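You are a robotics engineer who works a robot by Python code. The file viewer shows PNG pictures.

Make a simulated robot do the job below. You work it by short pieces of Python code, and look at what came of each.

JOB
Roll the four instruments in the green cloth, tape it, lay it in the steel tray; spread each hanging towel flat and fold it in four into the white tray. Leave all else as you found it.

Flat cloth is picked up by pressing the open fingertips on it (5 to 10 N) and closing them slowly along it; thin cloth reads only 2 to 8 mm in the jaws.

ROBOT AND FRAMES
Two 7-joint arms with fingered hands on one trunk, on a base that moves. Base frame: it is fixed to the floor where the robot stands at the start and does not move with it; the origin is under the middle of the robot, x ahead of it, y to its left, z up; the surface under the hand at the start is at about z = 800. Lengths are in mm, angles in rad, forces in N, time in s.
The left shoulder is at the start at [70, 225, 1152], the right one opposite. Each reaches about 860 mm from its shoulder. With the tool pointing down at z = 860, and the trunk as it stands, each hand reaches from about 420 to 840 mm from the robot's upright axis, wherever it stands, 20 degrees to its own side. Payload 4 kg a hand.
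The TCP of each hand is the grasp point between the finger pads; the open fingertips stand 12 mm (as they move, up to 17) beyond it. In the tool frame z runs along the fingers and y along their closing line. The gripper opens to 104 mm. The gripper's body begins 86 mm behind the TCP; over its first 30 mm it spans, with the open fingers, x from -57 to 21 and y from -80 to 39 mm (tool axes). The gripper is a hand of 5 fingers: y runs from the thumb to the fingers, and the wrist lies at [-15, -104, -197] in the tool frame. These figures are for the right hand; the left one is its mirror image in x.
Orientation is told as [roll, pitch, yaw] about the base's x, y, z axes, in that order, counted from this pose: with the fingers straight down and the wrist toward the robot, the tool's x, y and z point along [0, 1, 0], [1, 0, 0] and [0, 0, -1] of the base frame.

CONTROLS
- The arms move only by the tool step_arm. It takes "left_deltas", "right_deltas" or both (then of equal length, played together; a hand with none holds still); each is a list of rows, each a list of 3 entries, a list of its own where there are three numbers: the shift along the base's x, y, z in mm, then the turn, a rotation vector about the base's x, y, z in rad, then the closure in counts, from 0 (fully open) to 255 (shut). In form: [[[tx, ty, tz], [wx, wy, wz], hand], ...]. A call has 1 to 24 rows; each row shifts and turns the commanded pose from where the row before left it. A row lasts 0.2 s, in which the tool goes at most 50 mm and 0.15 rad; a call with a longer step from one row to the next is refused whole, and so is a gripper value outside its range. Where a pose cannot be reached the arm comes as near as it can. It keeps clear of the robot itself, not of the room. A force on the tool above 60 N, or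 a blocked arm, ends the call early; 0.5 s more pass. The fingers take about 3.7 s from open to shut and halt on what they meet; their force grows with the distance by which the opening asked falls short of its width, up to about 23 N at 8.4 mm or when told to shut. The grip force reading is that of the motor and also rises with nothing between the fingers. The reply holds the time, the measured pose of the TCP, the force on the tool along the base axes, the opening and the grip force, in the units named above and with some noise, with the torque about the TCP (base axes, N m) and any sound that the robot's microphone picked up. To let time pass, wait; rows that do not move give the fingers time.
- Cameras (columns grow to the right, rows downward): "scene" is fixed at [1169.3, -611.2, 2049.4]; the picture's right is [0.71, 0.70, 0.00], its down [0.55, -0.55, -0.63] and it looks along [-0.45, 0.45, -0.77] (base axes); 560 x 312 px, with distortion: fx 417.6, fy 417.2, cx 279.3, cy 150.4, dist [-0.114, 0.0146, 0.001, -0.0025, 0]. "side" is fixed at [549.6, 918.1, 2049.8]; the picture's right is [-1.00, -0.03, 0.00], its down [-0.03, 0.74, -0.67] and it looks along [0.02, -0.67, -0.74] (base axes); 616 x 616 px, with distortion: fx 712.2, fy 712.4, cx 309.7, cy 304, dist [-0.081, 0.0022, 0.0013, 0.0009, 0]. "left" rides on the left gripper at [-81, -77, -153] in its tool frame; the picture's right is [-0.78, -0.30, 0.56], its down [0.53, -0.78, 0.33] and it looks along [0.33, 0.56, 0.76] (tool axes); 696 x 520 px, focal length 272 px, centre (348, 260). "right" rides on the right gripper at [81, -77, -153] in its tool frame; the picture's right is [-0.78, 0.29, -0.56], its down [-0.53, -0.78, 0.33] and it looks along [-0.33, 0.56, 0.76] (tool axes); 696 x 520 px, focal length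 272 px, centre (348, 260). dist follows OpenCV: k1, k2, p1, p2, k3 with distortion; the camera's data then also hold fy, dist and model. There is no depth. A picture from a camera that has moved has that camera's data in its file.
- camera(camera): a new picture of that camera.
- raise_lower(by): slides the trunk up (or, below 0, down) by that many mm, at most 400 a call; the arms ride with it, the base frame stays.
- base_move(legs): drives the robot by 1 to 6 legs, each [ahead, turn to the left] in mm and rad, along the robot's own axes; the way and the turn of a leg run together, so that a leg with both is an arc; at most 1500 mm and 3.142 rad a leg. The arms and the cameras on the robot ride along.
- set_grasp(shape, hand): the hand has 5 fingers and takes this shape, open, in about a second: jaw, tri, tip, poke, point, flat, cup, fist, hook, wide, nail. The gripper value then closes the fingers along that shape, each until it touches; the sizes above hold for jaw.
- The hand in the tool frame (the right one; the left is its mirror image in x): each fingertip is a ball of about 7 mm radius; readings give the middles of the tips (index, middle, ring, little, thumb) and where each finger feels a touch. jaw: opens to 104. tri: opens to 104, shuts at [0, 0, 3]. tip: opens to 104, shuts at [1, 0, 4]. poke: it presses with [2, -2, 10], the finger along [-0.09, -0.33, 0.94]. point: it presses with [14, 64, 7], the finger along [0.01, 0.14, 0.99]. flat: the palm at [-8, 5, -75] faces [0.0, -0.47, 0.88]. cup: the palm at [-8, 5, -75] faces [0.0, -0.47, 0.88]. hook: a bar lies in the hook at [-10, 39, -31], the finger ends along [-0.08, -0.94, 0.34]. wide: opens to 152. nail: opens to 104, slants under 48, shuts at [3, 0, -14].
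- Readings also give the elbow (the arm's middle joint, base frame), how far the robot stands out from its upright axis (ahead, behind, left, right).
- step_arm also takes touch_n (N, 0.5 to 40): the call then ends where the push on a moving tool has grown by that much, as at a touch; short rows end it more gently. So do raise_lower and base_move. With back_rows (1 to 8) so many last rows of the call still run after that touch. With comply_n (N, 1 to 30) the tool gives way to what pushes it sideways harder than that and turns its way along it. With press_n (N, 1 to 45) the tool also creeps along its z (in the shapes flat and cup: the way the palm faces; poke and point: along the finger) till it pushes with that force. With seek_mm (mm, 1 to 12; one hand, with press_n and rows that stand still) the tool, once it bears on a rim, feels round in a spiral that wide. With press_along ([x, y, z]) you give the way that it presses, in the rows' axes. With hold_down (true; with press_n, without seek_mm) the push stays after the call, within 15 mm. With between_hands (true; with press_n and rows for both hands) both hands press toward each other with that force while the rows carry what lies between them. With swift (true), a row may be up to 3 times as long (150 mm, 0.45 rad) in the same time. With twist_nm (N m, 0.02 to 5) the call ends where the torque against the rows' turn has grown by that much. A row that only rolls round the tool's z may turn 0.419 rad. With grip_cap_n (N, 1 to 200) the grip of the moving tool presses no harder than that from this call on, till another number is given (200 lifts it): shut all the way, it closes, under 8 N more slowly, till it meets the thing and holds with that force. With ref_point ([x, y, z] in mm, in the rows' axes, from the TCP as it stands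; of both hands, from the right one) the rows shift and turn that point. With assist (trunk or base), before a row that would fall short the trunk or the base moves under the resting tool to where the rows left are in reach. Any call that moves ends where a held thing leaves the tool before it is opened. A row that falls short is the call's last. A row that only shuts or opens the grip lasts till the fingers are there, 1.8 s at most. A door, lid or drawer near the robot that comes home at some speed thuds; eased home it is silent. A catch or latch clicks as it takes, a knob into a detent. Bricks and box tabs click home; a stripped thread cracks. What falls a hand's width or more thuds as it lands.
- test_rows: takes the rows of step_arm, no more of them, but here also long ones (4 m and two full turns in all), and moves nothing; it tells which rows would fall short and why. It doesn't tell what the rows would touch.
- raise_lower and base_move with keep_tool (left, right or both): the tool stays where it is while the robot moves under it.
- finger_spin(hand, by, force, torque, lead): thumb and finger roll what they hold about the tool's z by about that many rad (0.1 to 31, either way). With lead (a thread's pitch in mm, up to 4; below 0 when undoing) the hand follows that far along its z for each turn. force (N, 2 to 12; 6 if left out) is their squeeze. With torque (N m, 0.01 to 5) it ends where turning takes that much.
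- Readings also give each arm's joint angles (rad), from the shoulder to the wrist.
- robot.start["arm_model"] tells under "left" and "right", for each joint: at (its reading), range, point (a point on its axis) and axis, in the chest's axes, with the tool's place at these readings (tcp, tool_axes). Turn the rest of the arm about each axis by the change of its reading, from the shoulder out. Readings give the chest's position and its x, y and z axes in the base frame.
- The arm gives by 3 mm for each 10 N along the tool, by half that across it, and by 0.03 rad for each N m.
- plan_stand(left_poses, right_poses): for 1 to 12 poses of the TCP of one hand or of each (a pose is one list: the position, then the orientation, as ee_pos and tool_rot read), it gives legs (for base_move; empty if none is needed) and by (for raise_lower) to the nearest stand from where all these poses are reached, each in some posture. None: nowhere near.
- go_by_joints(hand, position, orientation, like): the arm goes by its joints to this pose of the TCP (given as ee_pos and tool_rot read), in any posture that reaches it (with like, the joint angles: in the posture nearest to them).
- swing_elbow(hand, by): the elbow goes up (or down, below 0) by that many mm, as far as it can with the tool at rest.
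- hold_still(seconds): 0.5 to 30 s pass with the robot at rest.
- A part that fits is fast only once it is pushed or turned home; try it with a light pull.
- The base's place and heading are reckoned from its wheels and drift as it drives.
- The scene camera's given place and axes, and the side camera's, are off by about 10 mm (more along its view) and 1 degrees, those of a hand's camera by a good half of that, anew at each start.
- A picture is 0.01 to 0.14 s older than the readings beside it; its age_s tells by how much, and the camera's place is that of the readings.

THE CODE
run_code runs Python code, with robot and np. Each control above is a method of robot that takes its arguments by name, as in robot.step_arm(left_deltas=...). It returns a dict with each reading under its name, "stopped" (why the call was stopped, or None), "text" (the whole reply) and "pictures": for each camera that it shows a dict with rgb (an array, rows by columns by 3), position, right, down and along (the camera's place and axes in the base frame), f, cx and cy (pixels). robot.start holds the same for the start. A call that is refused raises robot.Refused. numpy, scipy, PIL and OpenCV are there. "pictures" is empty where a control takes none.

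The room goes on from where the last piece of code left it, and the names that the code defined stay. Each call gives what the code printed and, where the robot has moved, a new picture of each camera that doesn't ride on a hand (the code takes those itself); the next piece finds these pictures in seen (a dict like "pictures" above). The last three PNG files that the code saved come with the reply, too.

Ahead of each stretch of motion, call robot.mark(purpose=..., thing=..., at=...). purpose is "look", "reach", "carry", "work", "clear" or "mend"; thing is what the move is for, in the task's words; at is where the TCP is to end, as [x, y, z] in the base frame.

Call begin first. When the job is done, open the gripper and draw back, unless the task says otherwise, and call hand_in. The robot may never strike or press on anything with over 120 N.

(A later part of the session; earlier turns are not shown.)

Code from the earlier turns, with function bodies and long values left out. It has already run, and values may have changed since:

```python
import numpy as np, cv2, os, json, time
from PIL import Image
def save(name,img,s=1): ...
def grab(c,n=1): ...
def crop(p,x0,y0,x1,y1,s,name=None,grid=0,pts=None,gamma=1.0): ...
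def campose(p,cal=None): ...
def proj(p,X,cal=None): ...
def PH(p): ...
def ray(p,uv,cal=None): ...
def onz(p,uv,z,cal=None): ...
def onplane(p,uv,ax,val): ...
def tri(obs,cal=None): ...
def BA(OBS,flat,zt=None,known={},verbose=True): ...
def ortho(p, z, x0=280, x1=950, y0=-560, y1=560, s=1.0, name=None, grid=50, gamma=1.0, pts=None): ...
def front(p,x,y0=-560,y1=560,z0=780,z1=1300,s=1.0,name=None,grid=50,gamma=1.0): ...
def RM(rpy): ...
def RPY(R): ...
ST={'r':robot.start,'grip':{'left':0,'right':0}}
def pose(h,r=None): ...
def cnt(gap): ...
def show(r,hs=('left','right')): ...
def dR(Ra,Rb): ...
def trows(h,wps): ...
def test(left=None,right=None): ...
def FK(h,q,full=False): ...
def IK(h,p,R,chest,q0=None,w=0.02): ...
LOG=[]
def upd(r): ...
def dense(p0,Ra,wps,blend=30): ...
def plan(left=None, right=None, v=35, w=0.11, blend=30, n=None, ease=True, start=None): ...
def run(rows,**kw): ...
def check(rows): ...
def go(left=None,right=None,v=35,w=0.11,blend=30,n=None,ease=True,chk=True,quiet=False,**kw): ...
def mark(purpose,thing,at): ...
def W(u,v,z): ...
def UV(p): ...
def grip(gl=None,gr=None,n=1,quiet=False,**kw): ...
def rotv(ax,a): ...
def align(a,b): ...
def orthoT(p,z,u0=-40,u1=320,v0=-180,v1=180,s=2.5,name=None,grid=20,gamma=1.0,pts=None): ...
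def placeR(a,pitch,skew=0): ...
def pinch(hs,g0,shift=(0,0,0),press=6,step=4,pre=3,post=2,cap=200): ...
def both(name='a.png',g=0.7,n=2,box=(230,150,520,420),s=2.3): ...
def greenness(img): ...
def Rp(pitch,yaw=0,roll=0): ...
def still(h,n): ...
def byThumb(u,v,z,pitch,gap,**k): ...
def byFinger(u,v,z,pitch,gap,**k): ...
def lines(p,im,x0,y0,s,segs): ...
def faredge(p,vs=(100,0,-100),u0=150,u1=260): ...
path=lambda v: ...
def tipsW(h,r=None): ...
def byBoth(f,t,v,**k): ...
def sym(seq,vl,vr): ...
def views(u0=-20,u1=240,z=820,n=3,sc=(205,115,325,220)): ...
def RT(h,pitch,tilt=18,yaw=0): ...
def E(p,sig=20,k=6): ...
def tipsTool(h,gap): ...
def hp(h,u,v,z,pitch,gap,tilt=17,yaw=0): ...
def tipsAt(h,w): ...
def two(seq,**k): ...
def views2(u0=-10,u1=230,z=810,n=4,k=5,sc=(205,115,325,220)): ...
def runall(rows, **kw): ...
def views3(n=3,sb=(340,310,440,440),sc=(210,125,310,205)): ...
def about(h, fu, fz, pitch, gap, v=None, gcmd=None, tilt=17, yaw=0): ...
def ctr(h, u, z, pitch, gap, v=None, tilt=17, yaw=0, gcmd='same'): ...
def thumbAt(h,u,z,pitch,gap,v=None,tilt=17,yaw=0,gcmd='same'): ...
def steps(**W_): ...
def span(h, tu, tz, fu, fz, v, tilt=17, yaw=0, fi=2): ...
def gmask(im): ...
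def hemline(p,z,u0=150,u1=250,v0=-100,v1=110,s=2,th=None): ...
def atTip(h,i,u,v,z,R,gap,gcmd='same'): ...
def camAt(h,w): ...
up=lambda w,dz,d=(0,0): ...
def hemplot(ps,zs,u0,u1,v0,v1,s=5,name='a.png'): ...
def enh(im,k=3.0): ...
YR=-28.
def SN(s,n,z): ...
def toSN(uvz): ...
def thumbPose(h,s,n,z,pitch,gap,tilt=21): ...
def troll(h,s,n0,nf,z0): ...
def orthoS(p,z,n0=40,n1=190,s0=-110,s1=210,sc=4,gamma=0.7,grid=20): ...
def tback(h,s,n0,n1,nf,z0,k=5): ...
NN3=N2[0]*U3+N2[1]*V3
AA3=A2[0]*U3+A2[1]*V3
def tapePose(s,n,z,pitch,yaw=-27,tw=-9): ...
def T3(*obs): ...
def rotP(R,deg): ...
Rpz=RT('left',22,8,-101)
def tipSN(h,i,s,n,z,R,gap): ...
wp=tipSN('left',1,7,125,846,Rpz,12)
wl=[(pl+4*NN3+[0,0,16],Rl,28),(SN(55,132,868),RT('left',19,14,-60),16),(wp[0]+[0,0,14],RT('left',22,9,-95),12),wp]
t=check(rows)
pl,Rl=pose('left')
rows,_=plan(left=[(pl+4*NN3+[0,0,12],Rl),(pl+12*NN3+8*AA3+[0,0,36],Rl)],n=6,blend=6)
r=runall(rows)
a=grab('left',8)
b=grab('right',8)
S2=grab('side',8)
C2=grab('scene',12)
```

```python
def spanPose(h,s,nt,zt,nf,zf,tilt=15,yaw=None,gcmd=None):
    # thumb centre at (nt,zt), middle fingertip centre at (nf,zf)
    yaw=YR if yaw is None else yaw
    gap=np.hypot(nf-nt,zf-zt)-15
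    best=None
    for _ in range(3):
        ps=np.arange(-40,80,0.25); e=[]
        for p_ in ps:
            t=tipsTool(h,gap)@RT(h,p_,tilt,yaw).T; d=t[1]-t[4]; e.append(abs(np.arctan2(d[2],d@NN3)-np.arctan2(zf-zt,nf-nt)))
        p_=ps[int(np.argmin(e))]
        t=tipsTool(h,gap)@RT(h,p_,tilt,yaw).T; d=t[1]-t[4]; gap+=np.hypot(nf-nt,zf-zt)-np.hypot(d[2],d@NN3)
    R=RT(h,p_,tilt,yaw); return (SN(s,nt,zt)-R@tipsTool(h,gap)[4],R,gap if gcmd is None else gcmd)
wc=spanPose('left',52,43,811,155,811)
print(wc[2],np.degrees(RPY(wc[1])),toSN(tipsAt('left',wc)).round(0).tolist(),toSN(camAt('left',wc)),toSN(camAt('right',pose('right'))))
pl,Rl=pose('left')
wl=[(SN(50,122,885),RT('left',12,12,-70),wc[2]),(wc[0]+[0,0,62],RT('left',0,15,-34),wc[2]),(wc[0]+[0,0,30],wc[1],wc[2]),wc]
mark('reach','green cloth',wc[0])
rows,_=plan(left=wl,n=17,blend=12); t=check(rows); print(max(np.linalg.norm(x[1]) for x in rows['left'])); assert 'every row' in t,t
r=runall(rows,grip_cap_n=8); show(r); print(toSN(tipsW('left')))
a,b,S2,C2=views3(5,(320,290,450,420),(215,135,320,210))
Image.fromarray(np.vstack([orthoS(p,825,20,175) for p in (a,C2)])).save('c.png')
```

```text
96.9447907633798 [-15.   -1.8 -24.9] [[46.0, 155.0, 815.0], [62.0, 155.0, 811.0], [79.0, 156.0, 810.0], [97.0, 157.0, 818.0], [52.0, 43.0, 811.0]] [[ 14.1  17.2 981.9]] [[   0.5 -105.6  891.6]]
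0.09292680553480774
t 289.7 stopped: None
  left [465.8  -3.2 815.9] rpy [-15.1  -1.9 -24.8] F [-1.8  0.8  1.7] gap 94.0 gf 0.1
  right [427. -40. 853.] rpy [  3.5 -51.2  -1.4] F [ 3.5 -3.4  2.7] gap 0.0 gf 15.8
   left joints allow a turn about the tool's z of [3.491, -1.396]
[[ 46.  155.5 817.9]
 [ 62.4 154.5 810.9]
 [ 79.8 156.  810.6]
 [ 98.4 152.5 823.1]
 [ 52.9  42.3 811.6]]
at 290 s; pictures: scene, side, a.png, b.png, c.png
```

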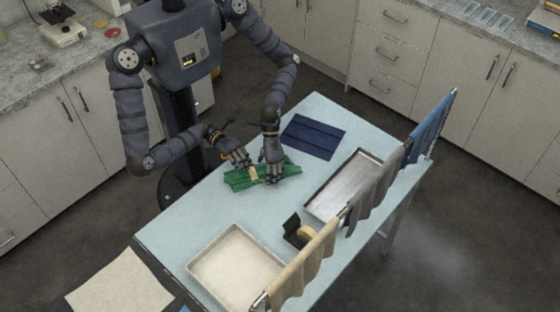

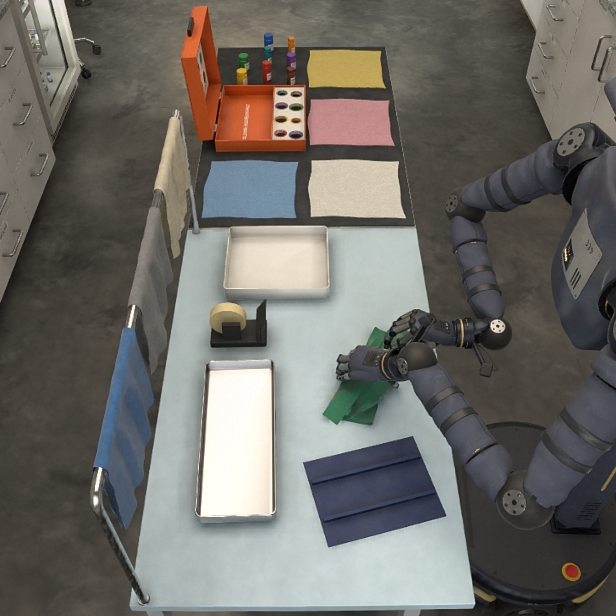

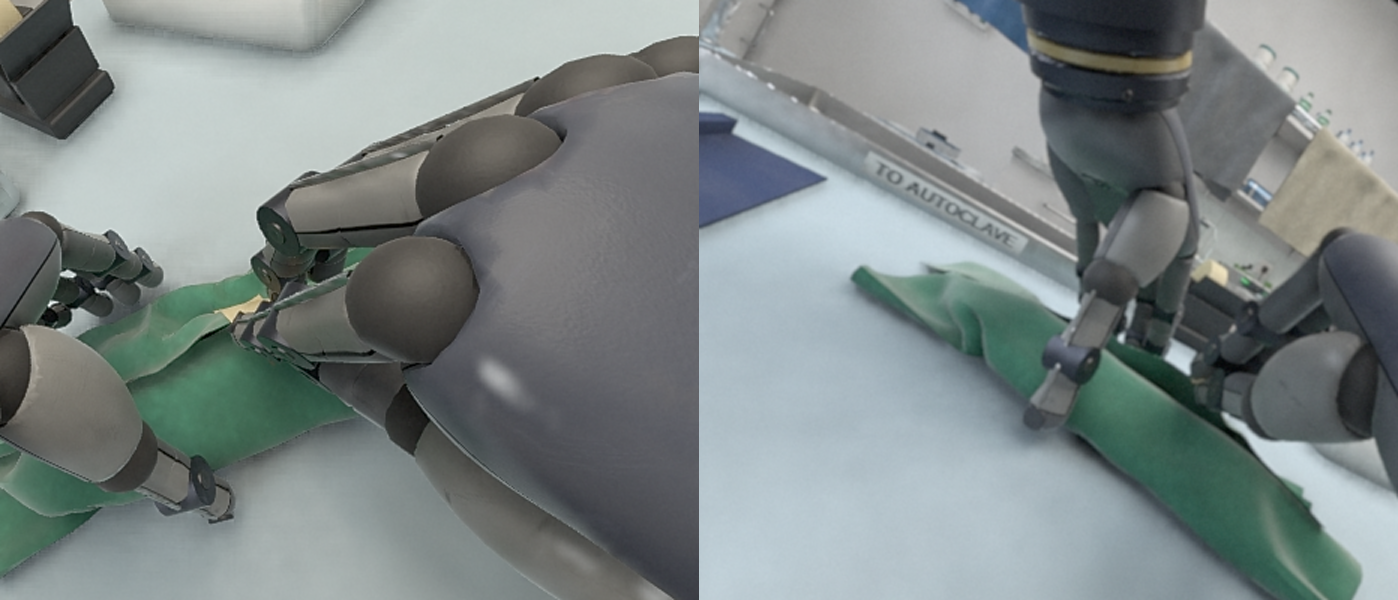

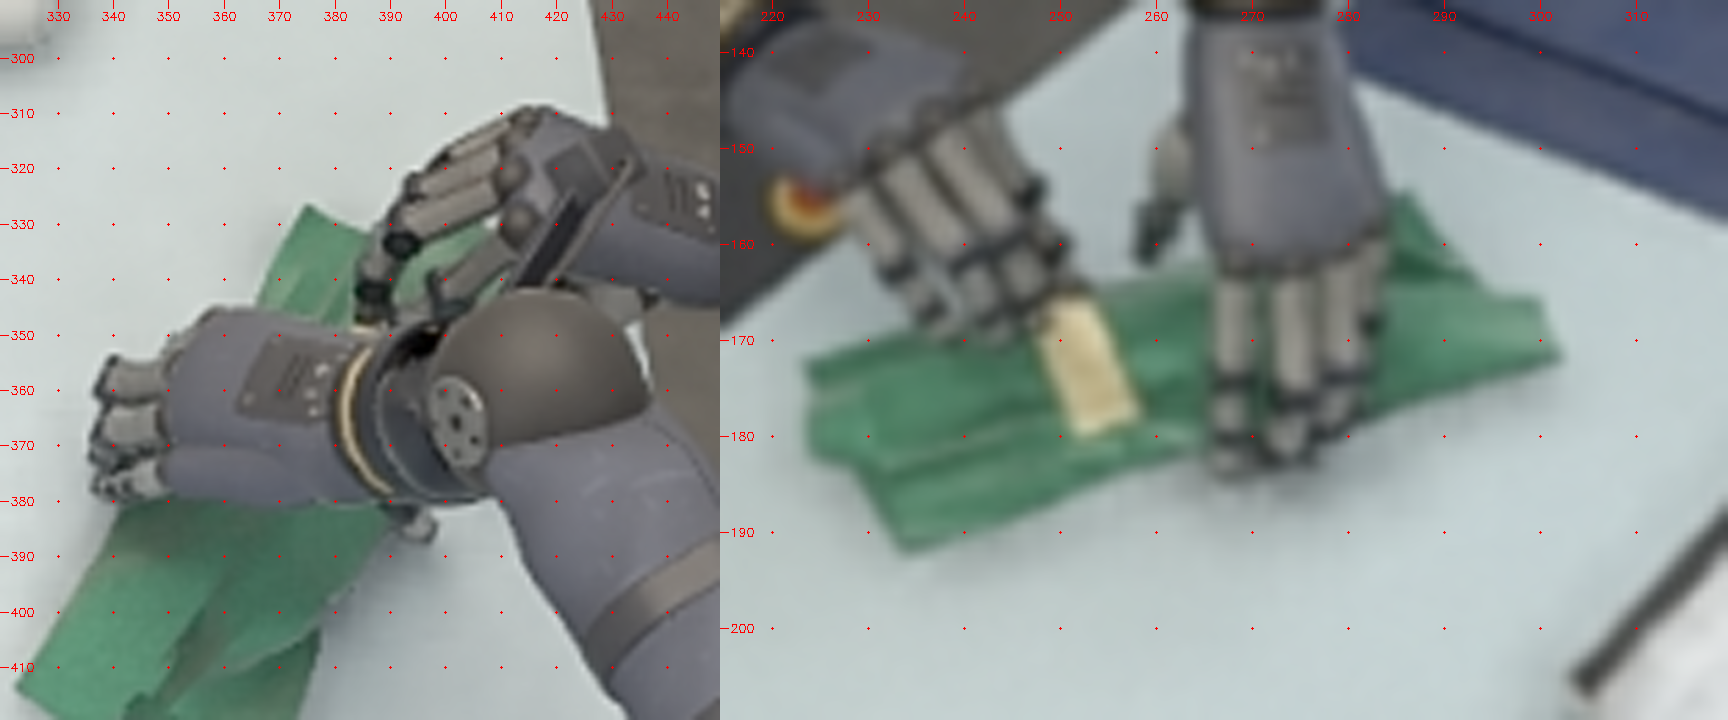

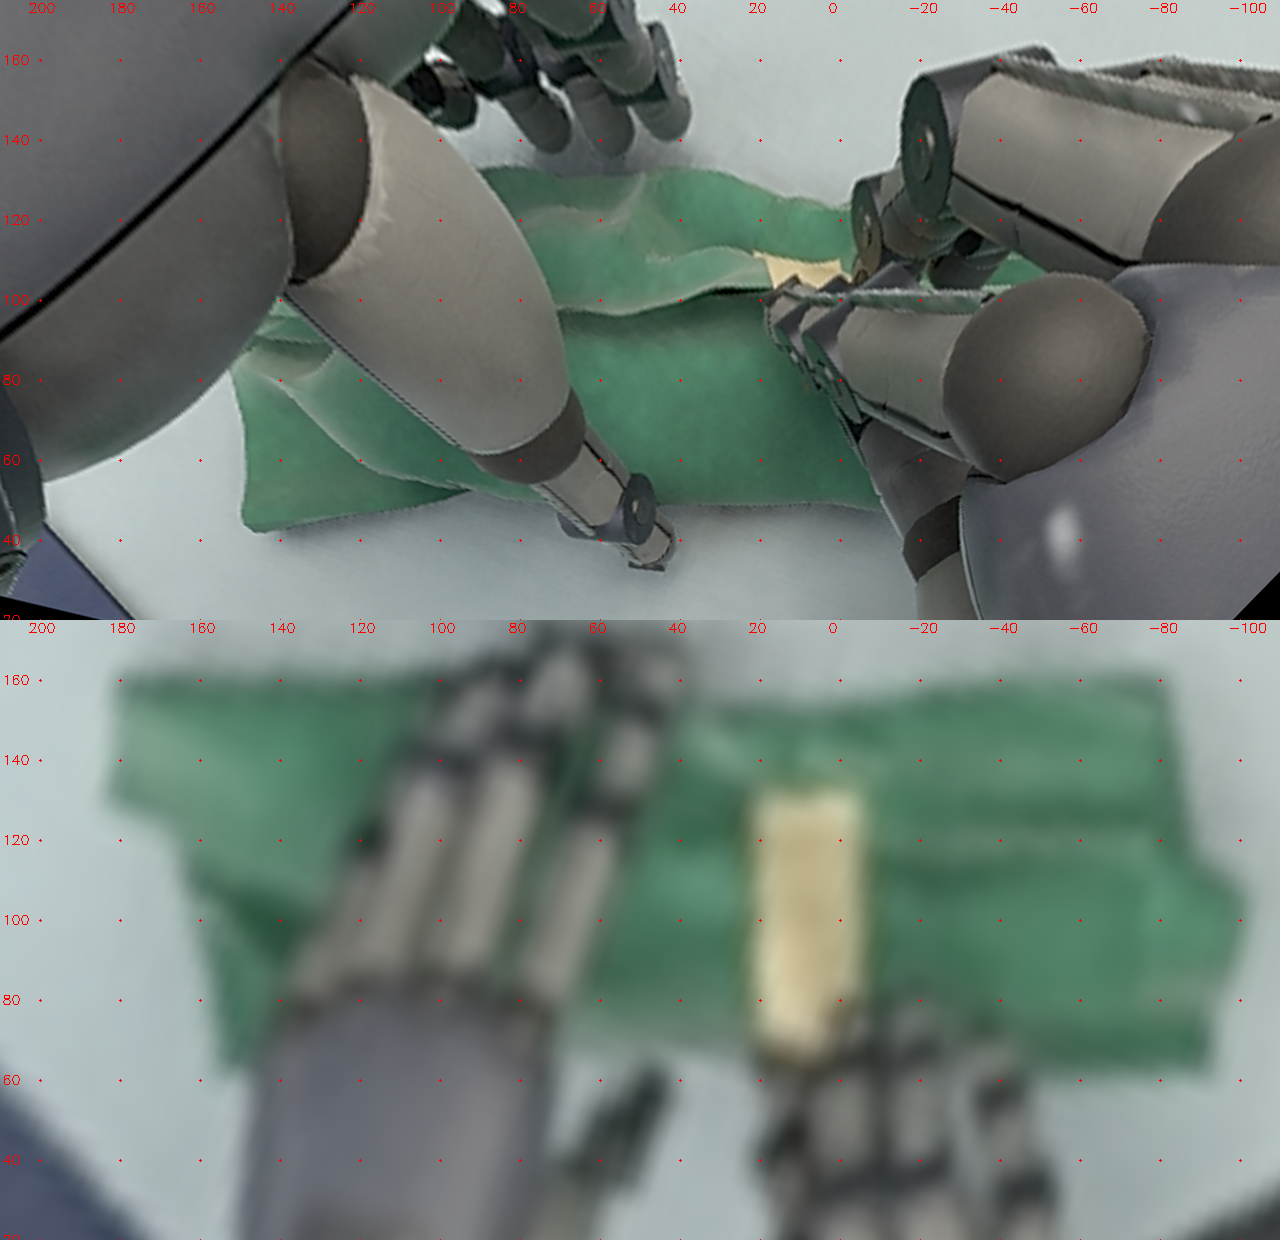

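```python
pr,Rr=pose('right'); K=7
wl=[spanPose('left',52,43+9*k/K,810.5,155-19*k/K,811) for k in range(1,K+1)]
wr=[(pr-NN3*28*k/K+[0,0,3*np.sin(np.pi*k/K/2)],Rr) for k in range(1,K+1)]
mark('work','tape',wr[-1][0])
rows=steps(left=wl,right=wr); t=check(rows); assert 'every row' in t,t
r=runall(rows); show(r); print(toSN(tipsW('left')))
a,b,S2,C2=views3(5,(320,290,450,420),(215,135,320,210))
Image.fromarray(np.vstack([orthoS(p,825,20,175) for p in (a,C2)])).save('c.png')
```

```text
t 291.7 stopped: None
  left [461.5  -1.4 815.1] rpy [-14.9  -2.8 -24.8] F [-1.1  0.8  0.9] gap 68.2 gf 7.0
  right [402.2 -28.2 856.8] rpy [  3.5 -51.2  -1.4] F [ 3.7 -3.   3.6] gap 0.0 gf 16.6
   left joints allow a turn about the tool's z of [3.491, -1.571]
   right joints allow a turn about the tool's z of [2.094, -3.316]
[[ 46.4 136.2 814.9]
 [ 62.4 138.6 810.9]
 [ 79.6 136.4 810. ]
 [ 98.3 139.  818.9]
 [ 51.4  58.4 809.7]]
at 304 s; pictures: scene, side, a.png, b.png, c.png
```

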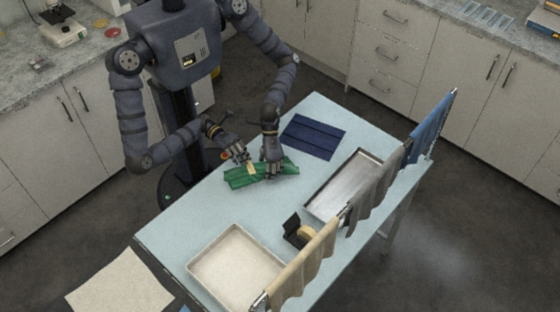

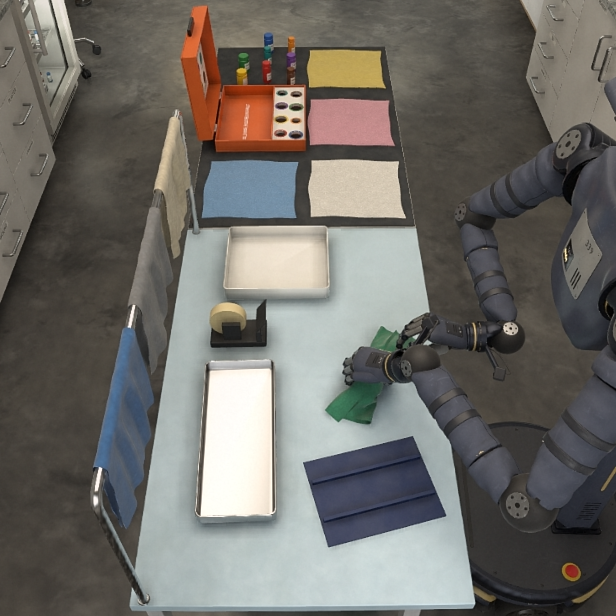

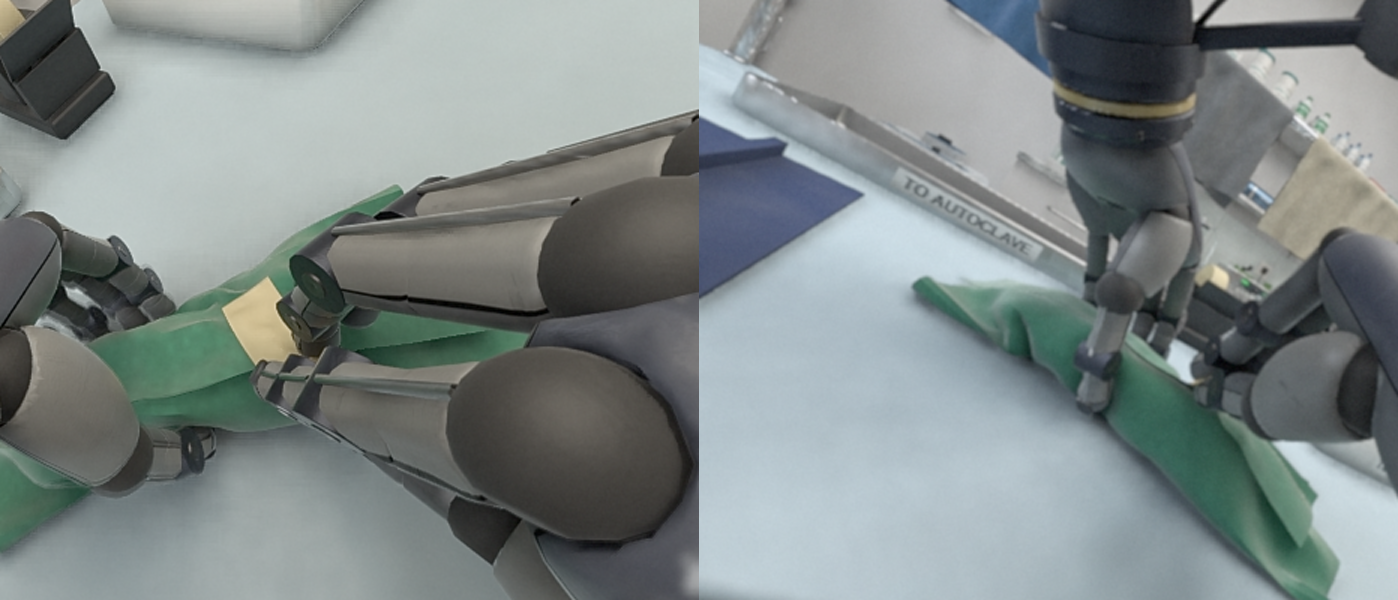

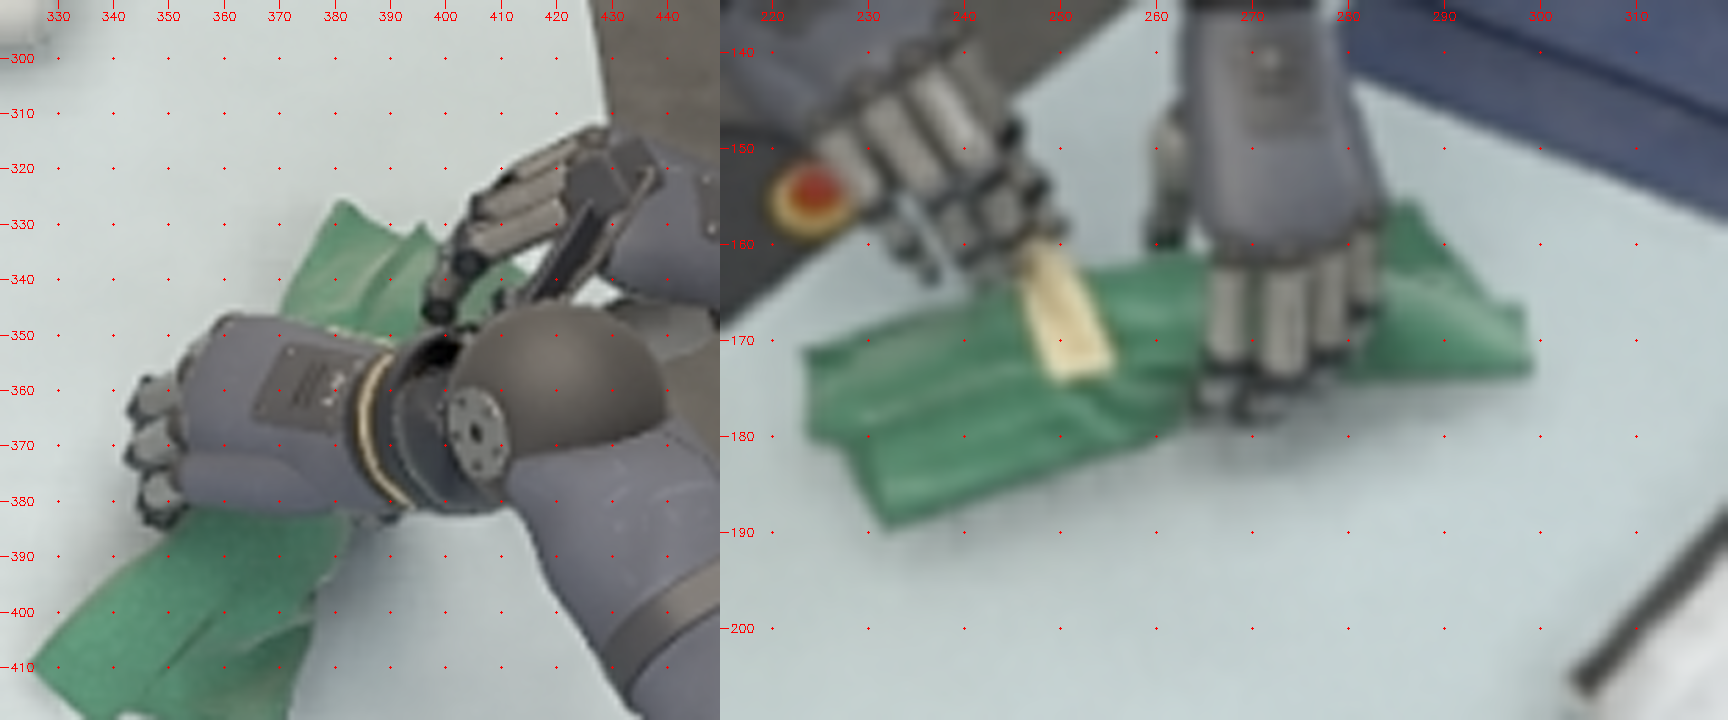

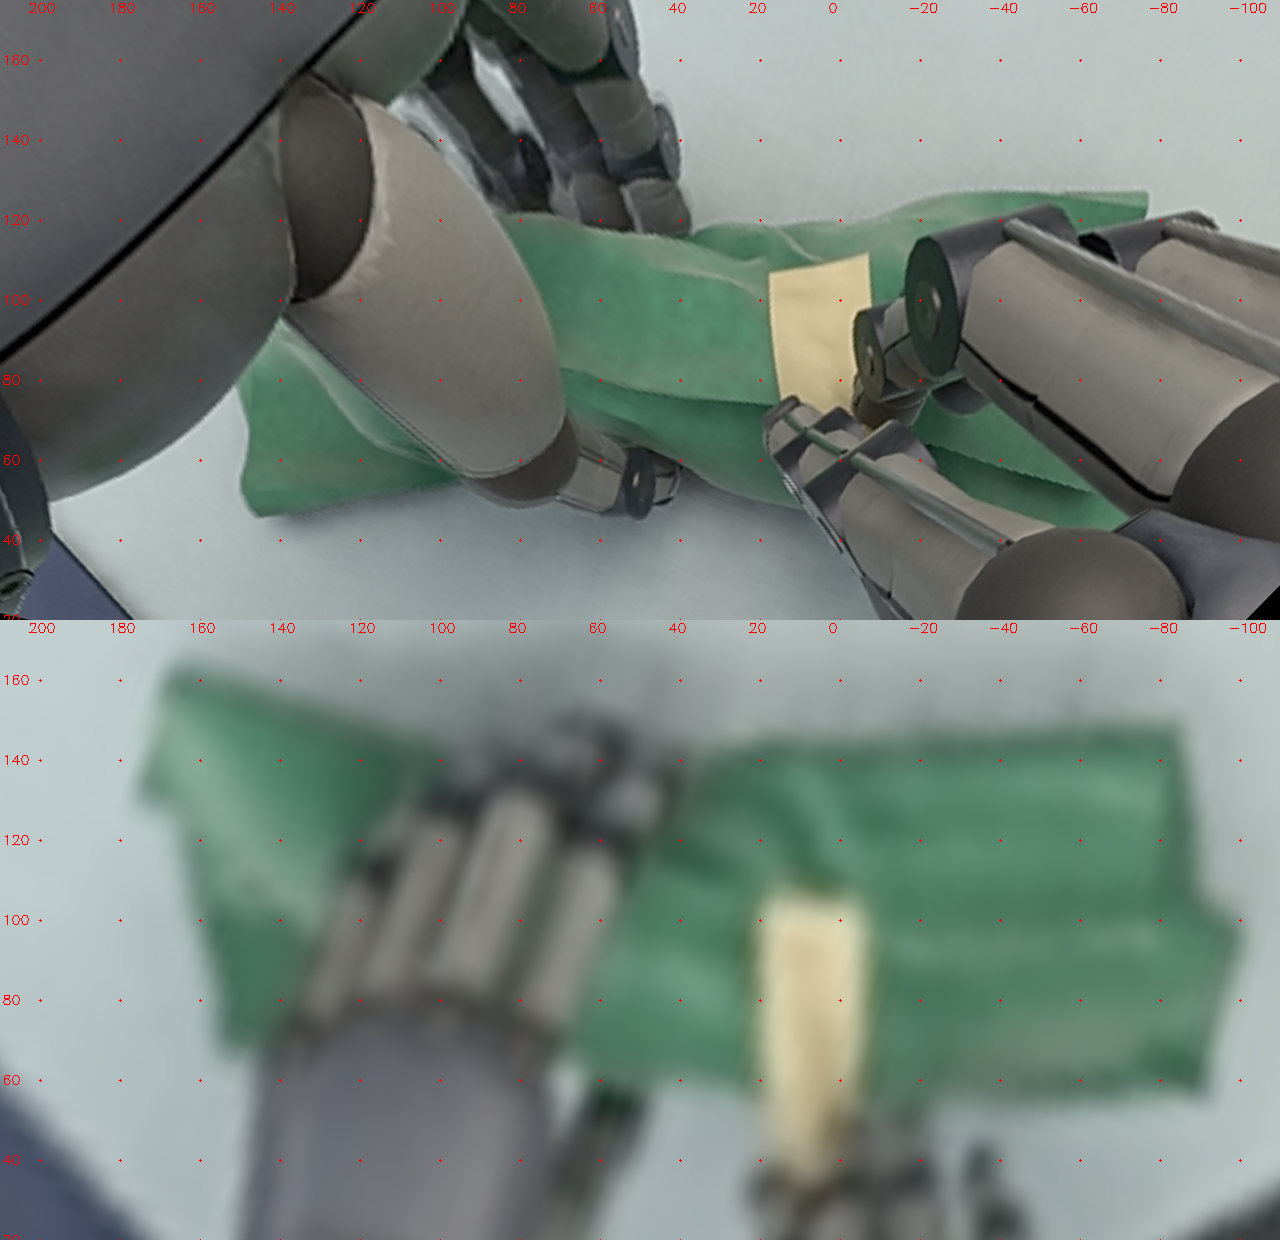

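```python
r=robot.camera(camera='left'); print(r['text'][:1500])
```

```text
taken
at 307 s; pictures: none, as the robot has not moved
```

```python
import inspect,time
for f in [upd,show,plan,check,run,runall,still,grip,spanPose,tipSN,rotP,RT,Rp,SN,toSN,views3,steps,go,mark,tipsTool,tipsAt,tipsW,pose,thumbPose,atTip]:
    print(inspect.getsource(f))
```

```text
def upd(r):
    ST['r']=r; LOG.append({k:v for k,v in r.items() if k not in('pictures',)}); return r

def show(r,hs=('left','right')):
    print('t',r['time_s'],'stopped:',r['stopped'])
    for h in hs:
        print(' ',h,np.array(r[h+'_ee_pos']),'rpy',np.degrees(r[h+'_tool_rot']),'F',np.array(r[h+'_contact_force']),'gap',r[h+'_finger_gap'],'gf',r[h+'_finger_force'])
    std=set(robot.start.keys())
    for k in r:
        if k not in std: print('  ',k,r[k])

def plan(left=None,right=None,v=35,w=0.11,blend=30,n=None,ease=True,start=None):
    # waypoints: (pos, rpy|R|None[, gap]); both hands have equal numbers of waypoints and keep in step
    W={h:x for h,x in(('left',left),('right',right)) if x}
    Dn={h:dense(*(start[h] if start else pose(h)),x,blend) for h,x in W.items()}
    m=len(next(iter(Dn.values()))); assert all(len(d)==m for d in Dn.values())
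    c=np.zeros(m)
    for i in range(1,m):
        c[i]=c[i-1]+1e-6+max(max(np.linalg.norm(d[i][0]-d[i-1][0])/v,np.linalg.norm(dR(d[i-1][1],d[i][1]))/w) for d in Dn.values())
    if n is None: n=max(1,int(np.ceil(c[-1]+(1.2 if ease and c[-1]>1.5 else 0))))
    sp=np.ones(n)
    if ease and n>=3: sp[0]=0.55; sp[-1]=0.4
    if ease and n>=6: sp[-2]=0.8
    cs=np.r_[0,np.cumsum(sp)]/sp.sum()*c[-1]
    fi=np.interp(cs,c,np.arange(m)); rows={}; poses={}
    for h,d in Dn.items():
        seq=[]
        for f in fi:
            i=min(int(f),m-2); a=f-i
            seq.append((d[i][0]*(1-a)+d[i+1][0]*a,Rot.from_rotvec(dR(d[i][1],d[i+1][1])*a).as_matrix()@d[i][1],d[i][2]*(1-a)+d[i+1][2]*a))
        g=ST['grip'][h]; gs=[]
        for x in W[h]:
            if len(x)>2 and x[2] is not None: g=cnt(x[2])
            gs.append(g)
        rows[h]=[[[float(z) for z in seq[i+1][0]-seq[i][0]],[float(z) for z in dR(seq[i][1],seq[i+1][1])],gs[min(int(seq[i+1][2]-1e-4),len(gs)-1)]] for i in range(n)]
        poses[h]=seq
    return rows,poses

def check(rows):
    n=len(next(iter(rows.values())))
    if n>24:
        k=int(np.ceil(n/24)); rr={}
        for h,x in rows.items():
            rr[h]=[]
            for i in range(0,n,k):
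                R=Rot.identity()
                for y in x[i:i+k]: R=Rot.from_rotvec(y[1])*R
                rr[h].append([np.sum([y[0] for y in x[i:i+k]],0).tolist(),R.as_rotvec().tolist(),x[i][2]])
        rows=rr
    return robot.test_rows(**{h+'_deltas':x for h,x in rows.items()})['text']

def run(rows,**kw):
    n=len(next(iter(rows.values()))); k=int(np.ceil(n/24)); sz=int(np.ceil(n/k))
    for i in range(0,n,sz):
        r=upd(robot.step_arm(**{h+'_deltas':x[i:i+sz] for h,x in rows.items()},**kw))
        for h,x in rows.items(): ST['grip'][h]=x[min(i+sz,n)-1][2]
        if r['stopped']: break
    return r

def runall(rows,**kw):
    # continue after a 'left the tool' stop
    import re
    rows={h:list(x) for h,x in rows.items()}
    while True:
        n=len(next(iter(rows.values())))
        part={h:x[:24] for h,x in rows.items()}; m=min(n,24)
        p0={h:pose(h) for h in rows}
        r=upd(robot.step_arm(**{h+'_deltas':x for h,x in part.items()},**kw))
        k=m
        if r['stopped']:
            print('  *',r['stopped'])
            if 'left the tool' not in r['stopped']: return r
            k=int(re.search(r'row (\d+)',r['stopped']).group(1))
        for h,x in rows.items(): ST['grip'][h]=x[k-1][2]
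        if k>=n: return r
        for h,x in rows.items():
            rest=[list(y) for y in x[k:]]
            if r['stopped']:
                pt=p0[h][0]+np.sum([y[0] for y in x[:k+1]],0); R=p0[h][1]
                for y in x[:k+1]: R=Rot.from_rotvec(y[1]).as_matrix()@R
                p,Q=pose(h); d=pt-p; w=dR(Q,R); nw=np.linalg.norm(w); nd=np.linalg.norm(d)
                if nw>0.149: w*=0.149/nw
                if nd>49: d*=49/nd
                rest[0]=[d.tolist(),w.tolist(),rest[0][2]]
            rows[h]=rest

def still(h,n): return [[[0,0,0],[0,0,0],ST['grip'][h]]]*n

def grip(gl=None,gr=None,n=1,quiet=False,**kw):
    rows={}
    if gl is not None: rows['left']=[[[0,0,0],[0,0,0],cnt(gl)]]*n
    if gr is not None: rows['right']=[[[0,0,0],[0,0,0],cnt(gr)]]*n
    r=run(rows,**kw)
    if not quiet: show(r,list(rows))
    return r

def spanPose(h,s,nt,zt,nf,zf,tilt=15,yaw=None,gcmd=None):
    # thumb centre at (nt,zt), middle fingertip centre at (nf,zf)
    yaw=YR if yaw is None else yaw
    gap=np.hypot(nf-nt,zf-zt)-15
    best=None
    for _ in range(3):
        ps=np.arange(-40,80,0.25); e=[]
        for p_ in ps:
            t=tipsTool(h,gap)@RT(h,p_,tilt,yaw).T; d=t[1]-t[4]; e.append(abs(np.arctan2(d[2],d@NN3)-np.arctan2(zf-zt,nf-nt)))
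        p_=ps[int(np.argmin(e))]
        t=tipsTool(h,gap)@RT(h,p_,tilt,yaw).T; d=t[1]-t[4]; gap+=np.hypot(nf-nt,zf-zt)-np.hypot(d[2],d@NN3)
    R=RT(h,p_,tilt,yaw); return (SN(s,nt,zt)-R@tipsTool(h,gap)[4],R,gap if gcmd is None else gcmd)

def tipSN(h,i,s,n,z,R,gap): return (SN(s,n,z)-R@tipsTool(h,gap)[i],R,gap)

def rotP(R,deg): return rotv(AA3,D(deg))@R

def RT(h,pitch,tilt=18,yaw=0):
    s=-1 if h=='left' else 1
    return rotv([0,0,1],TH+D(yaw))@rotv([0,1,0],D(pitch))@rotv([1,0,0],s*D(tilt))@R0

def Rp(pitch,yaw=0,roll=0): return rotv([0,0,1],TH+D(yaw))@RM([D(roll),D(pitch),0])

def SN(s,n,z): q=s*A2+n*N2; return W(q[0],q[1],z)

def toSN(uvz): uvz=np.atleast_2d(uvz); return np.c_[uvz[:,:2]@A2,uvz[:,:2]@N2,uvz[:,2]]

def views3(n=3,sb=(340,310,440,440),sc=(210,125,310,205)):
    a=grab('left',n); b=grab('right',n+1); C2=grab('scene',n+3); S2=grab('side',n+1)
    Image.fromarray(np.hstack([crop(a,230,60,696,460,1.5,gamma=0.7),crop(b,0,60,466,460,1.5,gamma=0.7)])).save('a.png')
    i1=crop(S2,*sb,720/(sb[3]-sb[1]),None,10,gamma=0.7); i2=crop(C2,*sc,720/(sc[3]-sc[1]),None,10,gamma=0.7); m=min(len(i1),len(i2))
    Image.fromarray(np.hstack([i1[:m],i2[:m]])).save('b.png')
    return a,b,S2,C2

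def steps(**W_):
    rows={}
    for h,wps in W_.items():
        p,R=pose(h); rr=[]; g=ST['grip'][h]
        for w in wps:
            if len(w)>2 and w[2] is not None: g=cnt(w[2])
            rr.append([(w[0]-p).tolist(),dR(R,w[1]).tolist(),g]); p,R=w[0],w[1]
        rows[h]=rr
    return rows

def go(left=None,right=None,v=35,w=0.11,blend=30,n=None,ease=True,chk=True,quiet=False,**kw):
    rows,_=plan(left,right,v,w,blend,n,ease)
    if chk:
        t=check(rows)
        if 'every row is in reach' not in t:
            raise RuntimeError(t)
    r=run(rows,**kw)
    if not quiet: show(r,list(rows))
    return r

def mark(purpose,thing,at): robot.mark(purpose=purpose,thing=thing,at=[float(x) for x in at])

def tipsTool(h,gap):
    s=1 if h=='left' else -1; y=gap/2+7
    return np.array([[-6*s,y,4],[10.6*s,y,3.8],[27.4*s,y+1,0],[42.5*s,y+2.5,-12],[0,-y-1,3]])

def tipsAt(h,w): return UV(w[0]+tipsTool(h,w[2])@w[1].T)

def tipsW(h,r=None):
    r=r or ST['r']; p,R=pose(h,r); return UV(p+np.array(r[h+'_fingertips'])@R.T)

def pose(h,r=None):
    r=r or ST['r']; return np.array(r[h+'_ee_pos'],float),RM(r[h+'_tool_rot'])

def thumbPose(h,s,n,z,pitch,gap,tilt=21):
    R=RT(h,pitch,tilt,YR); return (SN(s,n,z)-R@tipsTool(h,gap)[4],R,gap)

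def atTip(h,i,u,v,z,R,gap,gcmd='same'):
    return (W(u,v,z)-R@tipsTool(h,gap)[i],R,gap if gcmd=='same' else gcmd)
at 307 s; pictures: none, as the robot has not moved
```

```python
r=upd(robot.hold_still(seconds=0.5)); show(r)
for h in ('left','right'): print(h,toSN(tipsW(h)).round(1))
print(r['text'])
print(ST['grip'])
a,b,S2,C2=views3()
Image.fromarray(np.hstack([enh(a['rgb']) if False else a['rgb'],b['rgb']])).save('c.png')
```

```text
t 309.9 stopped: None
  left [461.6  -1.4 815.2] rpy [-15.   -2.7 -24.9] F [-1.   0.4  0.7] gap 50.2 gf 0.4
  right [402.3 -28.3 856.7] rpy [  3.5 -51.2  -1.4] F [ 3.6 -3.   3.9] gap 0.0 gf 16.2
   left_mean force [-1.01, 0.39, 0.76]
   right_mean force [3.6, -2.99, 3.98]
left [[ 45.7 127.1 815.2]
 [ 63.  127.5 810.1]
 [ 78.4 122.5 810. ]
 [ 97.9 123.2 817.6]
 [ 52.   60.6 812.2]]
right [[ 13.1  52.1 856.5]
 [ -5.6  61.1 854.8]
 [-20.3  64.7 855.3]
 [-38.6  63.6 864.9]
 [  3.5  52.5 850.2]]
time_s: 309.9
left_ee_pos: [461.6, -1.4, 815.2]
left_tool_rot: [-0.262, -0.047, -0.435]
left_contact_force: [-1.0, 0.4, 0.7]
left_mean force: [-1.01, 0.39, 0.76]
left_moment: [-0.03, -0.15, 0.0]
left_finger_gap: 50.2
left_finger_force: 0.4
left_shape: jaw
left_fingertips: [[-6.6, 32.2, 3.3], [11.5, 32.3, 3.8], [26.3, 27.3, -0.3], [43.2, 28.4, -12.7], [-0.5, -34.4, 1.6]]
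left_joint angles: [0.503, 0.503, -1.04, 1.869, 0.44, -0.986, 0.763]
left_elbow: [222.0, 369.0, 978.0]
right_ee_pos: [402.3, -28.3, 856.7]
right_tool_rot: [0.061, -0.894, -0.024]
right_contact_force: [3.6, -3.0, 3.9]
right_mean force: [3.6, -2.99, 3.98]
right_moment: [0.12, 0.47, 0.42]
right_finger_gap: 0.0
right_finger_force: 16.2
right_shape: jaw
right_fingertips: [[8.7, 2.0, 3.4], [-12.1, 1.2, 3.8], [-26.9, 0.0, 0.6], [-42.4, 2.2, -12.9], [-0.3, -5.0, 4.1]]
right_joint angles: [0.562, 0.44, -1.836, 1.941, -1.072, -1.719, 1.796]
right_elbow: [229.0, -348.0, 971.0]
trunk travel left (down, up): [-728.0, 212.0]
robot x, y, heading: [-4.2, -2.6, 0.003]
stands out: [530.0, 270.0, 440.0, 420.0]
chest position: [0.2, -0.1, 1233.6]
chest axes: [[1.0, 0.0, -0.0001], [0.0, 1.0, 0.0], [0.0001, 0.0, 1.0]]
{'left': 86, 'right': 255}
Traceback (most recent call last):
  File "code126", line 6, in <module>
    Image.fromarray(np.hstack([enh(a['rgb']) if False else a['rgb'],b['rgb']])).save('c.png')
    ~~~~~~~~~~~~~~~^^^^^^^^^^^^^^^^^^^^^^^^^^^^^^^^^^^^^^^^^^^^^^^^^^^^^^^^^^^^
TypeError: Cannot handle this data type: (1, 1, 3), <f4
at 318 s; pictures: scene, side, a.png, b.png
```

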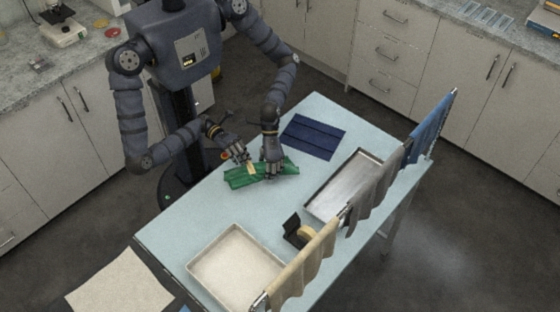

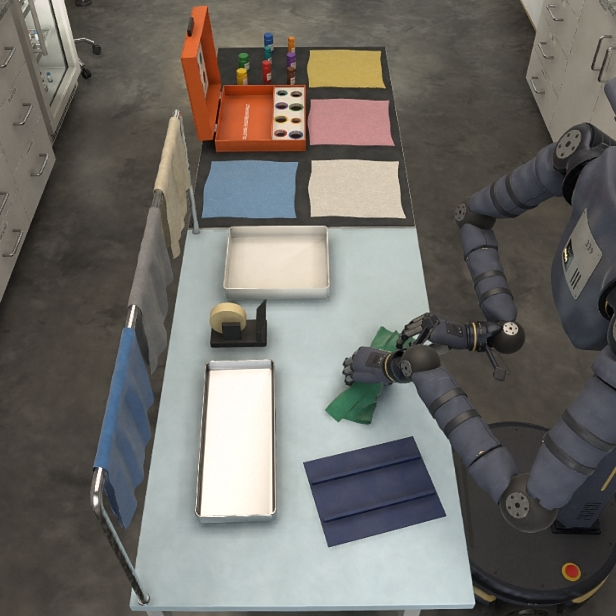

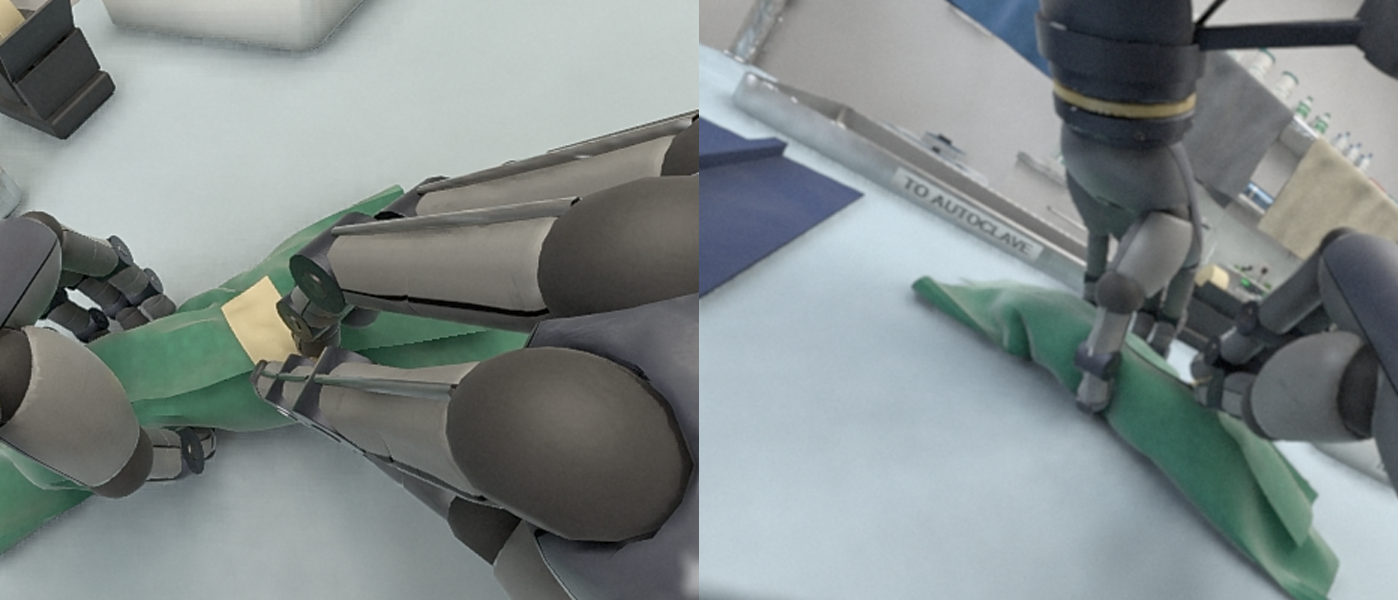

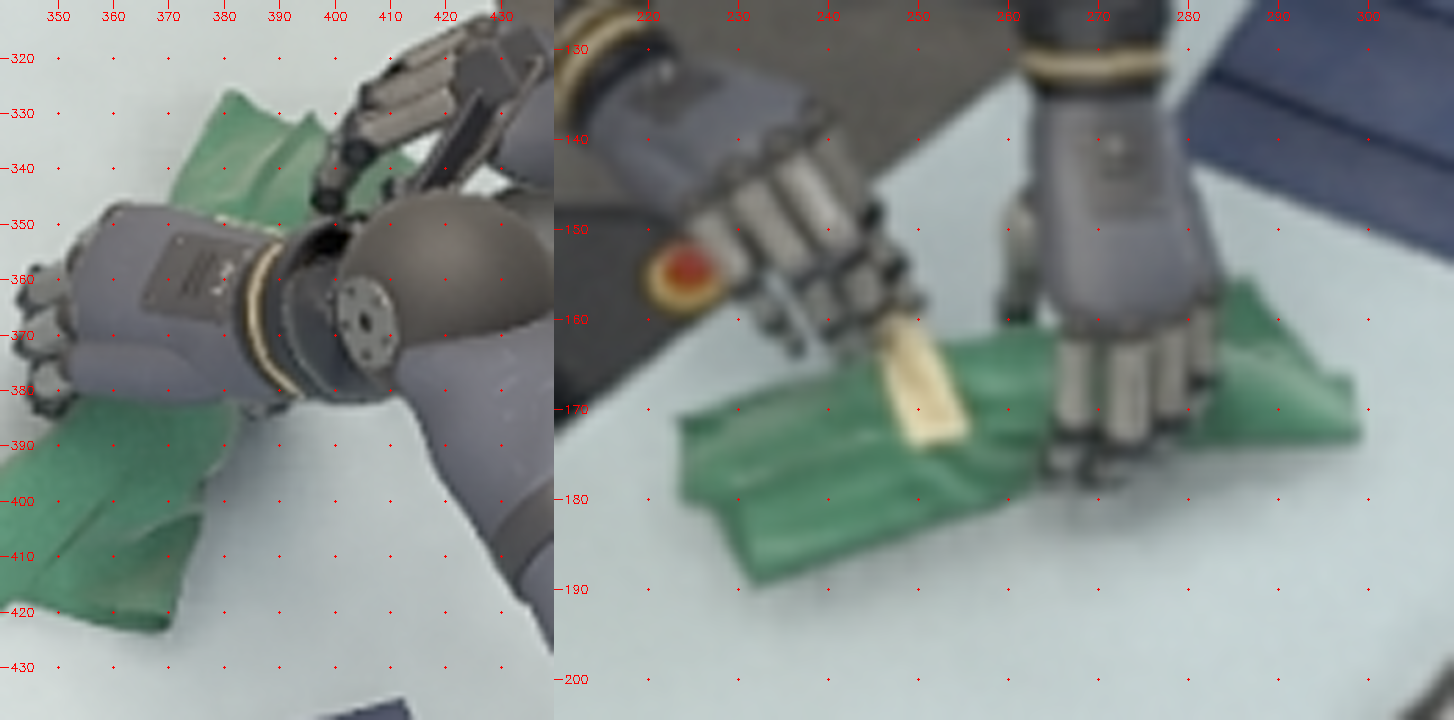

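```python
r=upd(robot.hold_still(seconds=0.5)); show(r)
for h in ('left','right'): print(h,toSN(tipsW(h)).round(1))
print(r['left_fingertips'])
print([ (l['time_s'],l['left_finger_gap'],l['left_finger_force']) for l in LOG[-8:]])
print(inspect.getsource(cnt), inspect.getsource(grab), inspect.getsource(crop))
crop(a,330,170,560,380,4,'a.png',20,gamma=0.7); crop(b,200,220,466,440,4,'b.png',20,gamma=0.7)
```

```text
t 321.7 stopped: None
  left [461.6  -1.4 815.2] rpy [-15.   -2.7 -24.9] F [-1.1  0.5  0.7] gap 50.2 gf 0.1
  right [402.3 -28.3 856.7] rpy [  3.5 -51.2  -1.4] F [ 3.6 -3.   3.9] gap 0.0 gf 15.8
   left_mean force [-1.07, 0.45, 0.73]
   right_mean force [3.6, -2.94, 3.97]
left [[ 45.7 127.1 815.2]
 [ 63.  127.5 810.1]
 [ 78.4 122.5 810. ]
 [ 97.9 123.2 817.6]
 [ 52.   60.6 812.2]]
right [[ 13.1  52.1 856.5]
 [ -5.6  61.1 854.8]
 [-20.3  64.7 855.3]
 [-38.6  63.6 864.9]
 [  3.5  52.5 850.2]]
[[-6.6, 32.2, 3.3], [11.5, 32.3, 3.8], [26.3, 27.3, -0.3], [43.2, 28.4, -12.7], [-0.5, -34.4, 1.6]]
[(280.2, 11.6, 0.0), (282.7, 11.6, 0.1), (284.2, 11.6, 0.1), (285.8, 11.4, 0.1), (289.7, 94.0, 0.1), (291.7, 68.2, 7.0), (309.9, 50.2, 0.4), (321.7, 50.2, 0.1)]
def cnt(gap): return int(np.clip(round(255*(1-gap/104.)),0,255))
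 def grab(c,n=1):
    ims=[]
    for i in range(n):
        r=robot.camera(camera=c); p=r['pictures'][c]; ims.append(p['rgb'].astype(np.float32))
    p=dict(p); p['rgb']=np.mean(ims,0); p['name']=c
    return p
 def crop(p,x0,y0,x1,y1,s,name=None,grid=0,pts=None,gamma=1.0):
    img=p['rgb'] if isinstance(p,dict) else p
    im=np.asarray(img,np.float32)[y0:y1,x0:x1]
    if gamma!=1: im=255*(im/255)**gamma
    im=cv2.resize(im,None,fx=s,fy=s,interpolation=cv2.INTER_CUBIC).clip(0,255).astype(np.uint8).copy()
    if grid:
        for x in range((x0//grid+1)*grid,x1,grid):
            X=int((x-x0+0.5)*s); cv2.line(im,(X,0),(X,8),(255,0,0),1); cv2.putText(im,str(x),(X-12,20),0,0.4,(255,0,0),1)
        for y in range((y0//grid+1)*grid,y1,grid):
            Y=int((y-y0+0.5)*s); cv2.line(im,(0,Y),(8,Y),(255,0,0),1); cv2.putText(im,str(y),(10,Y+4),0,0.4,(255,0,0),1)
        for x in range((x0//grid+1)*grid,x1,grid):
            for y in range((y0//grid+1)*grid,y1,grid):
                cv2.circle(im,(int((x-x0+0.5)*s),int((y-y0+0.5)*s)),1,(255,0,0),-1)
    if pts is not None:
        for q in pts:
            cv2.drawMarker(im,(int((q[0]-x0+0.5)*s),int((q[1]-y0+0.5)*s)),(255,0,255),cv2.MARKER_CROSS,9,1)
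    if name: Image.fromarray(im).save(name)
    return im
at 322 s; pictures: scene, side, a.png, b.png
```

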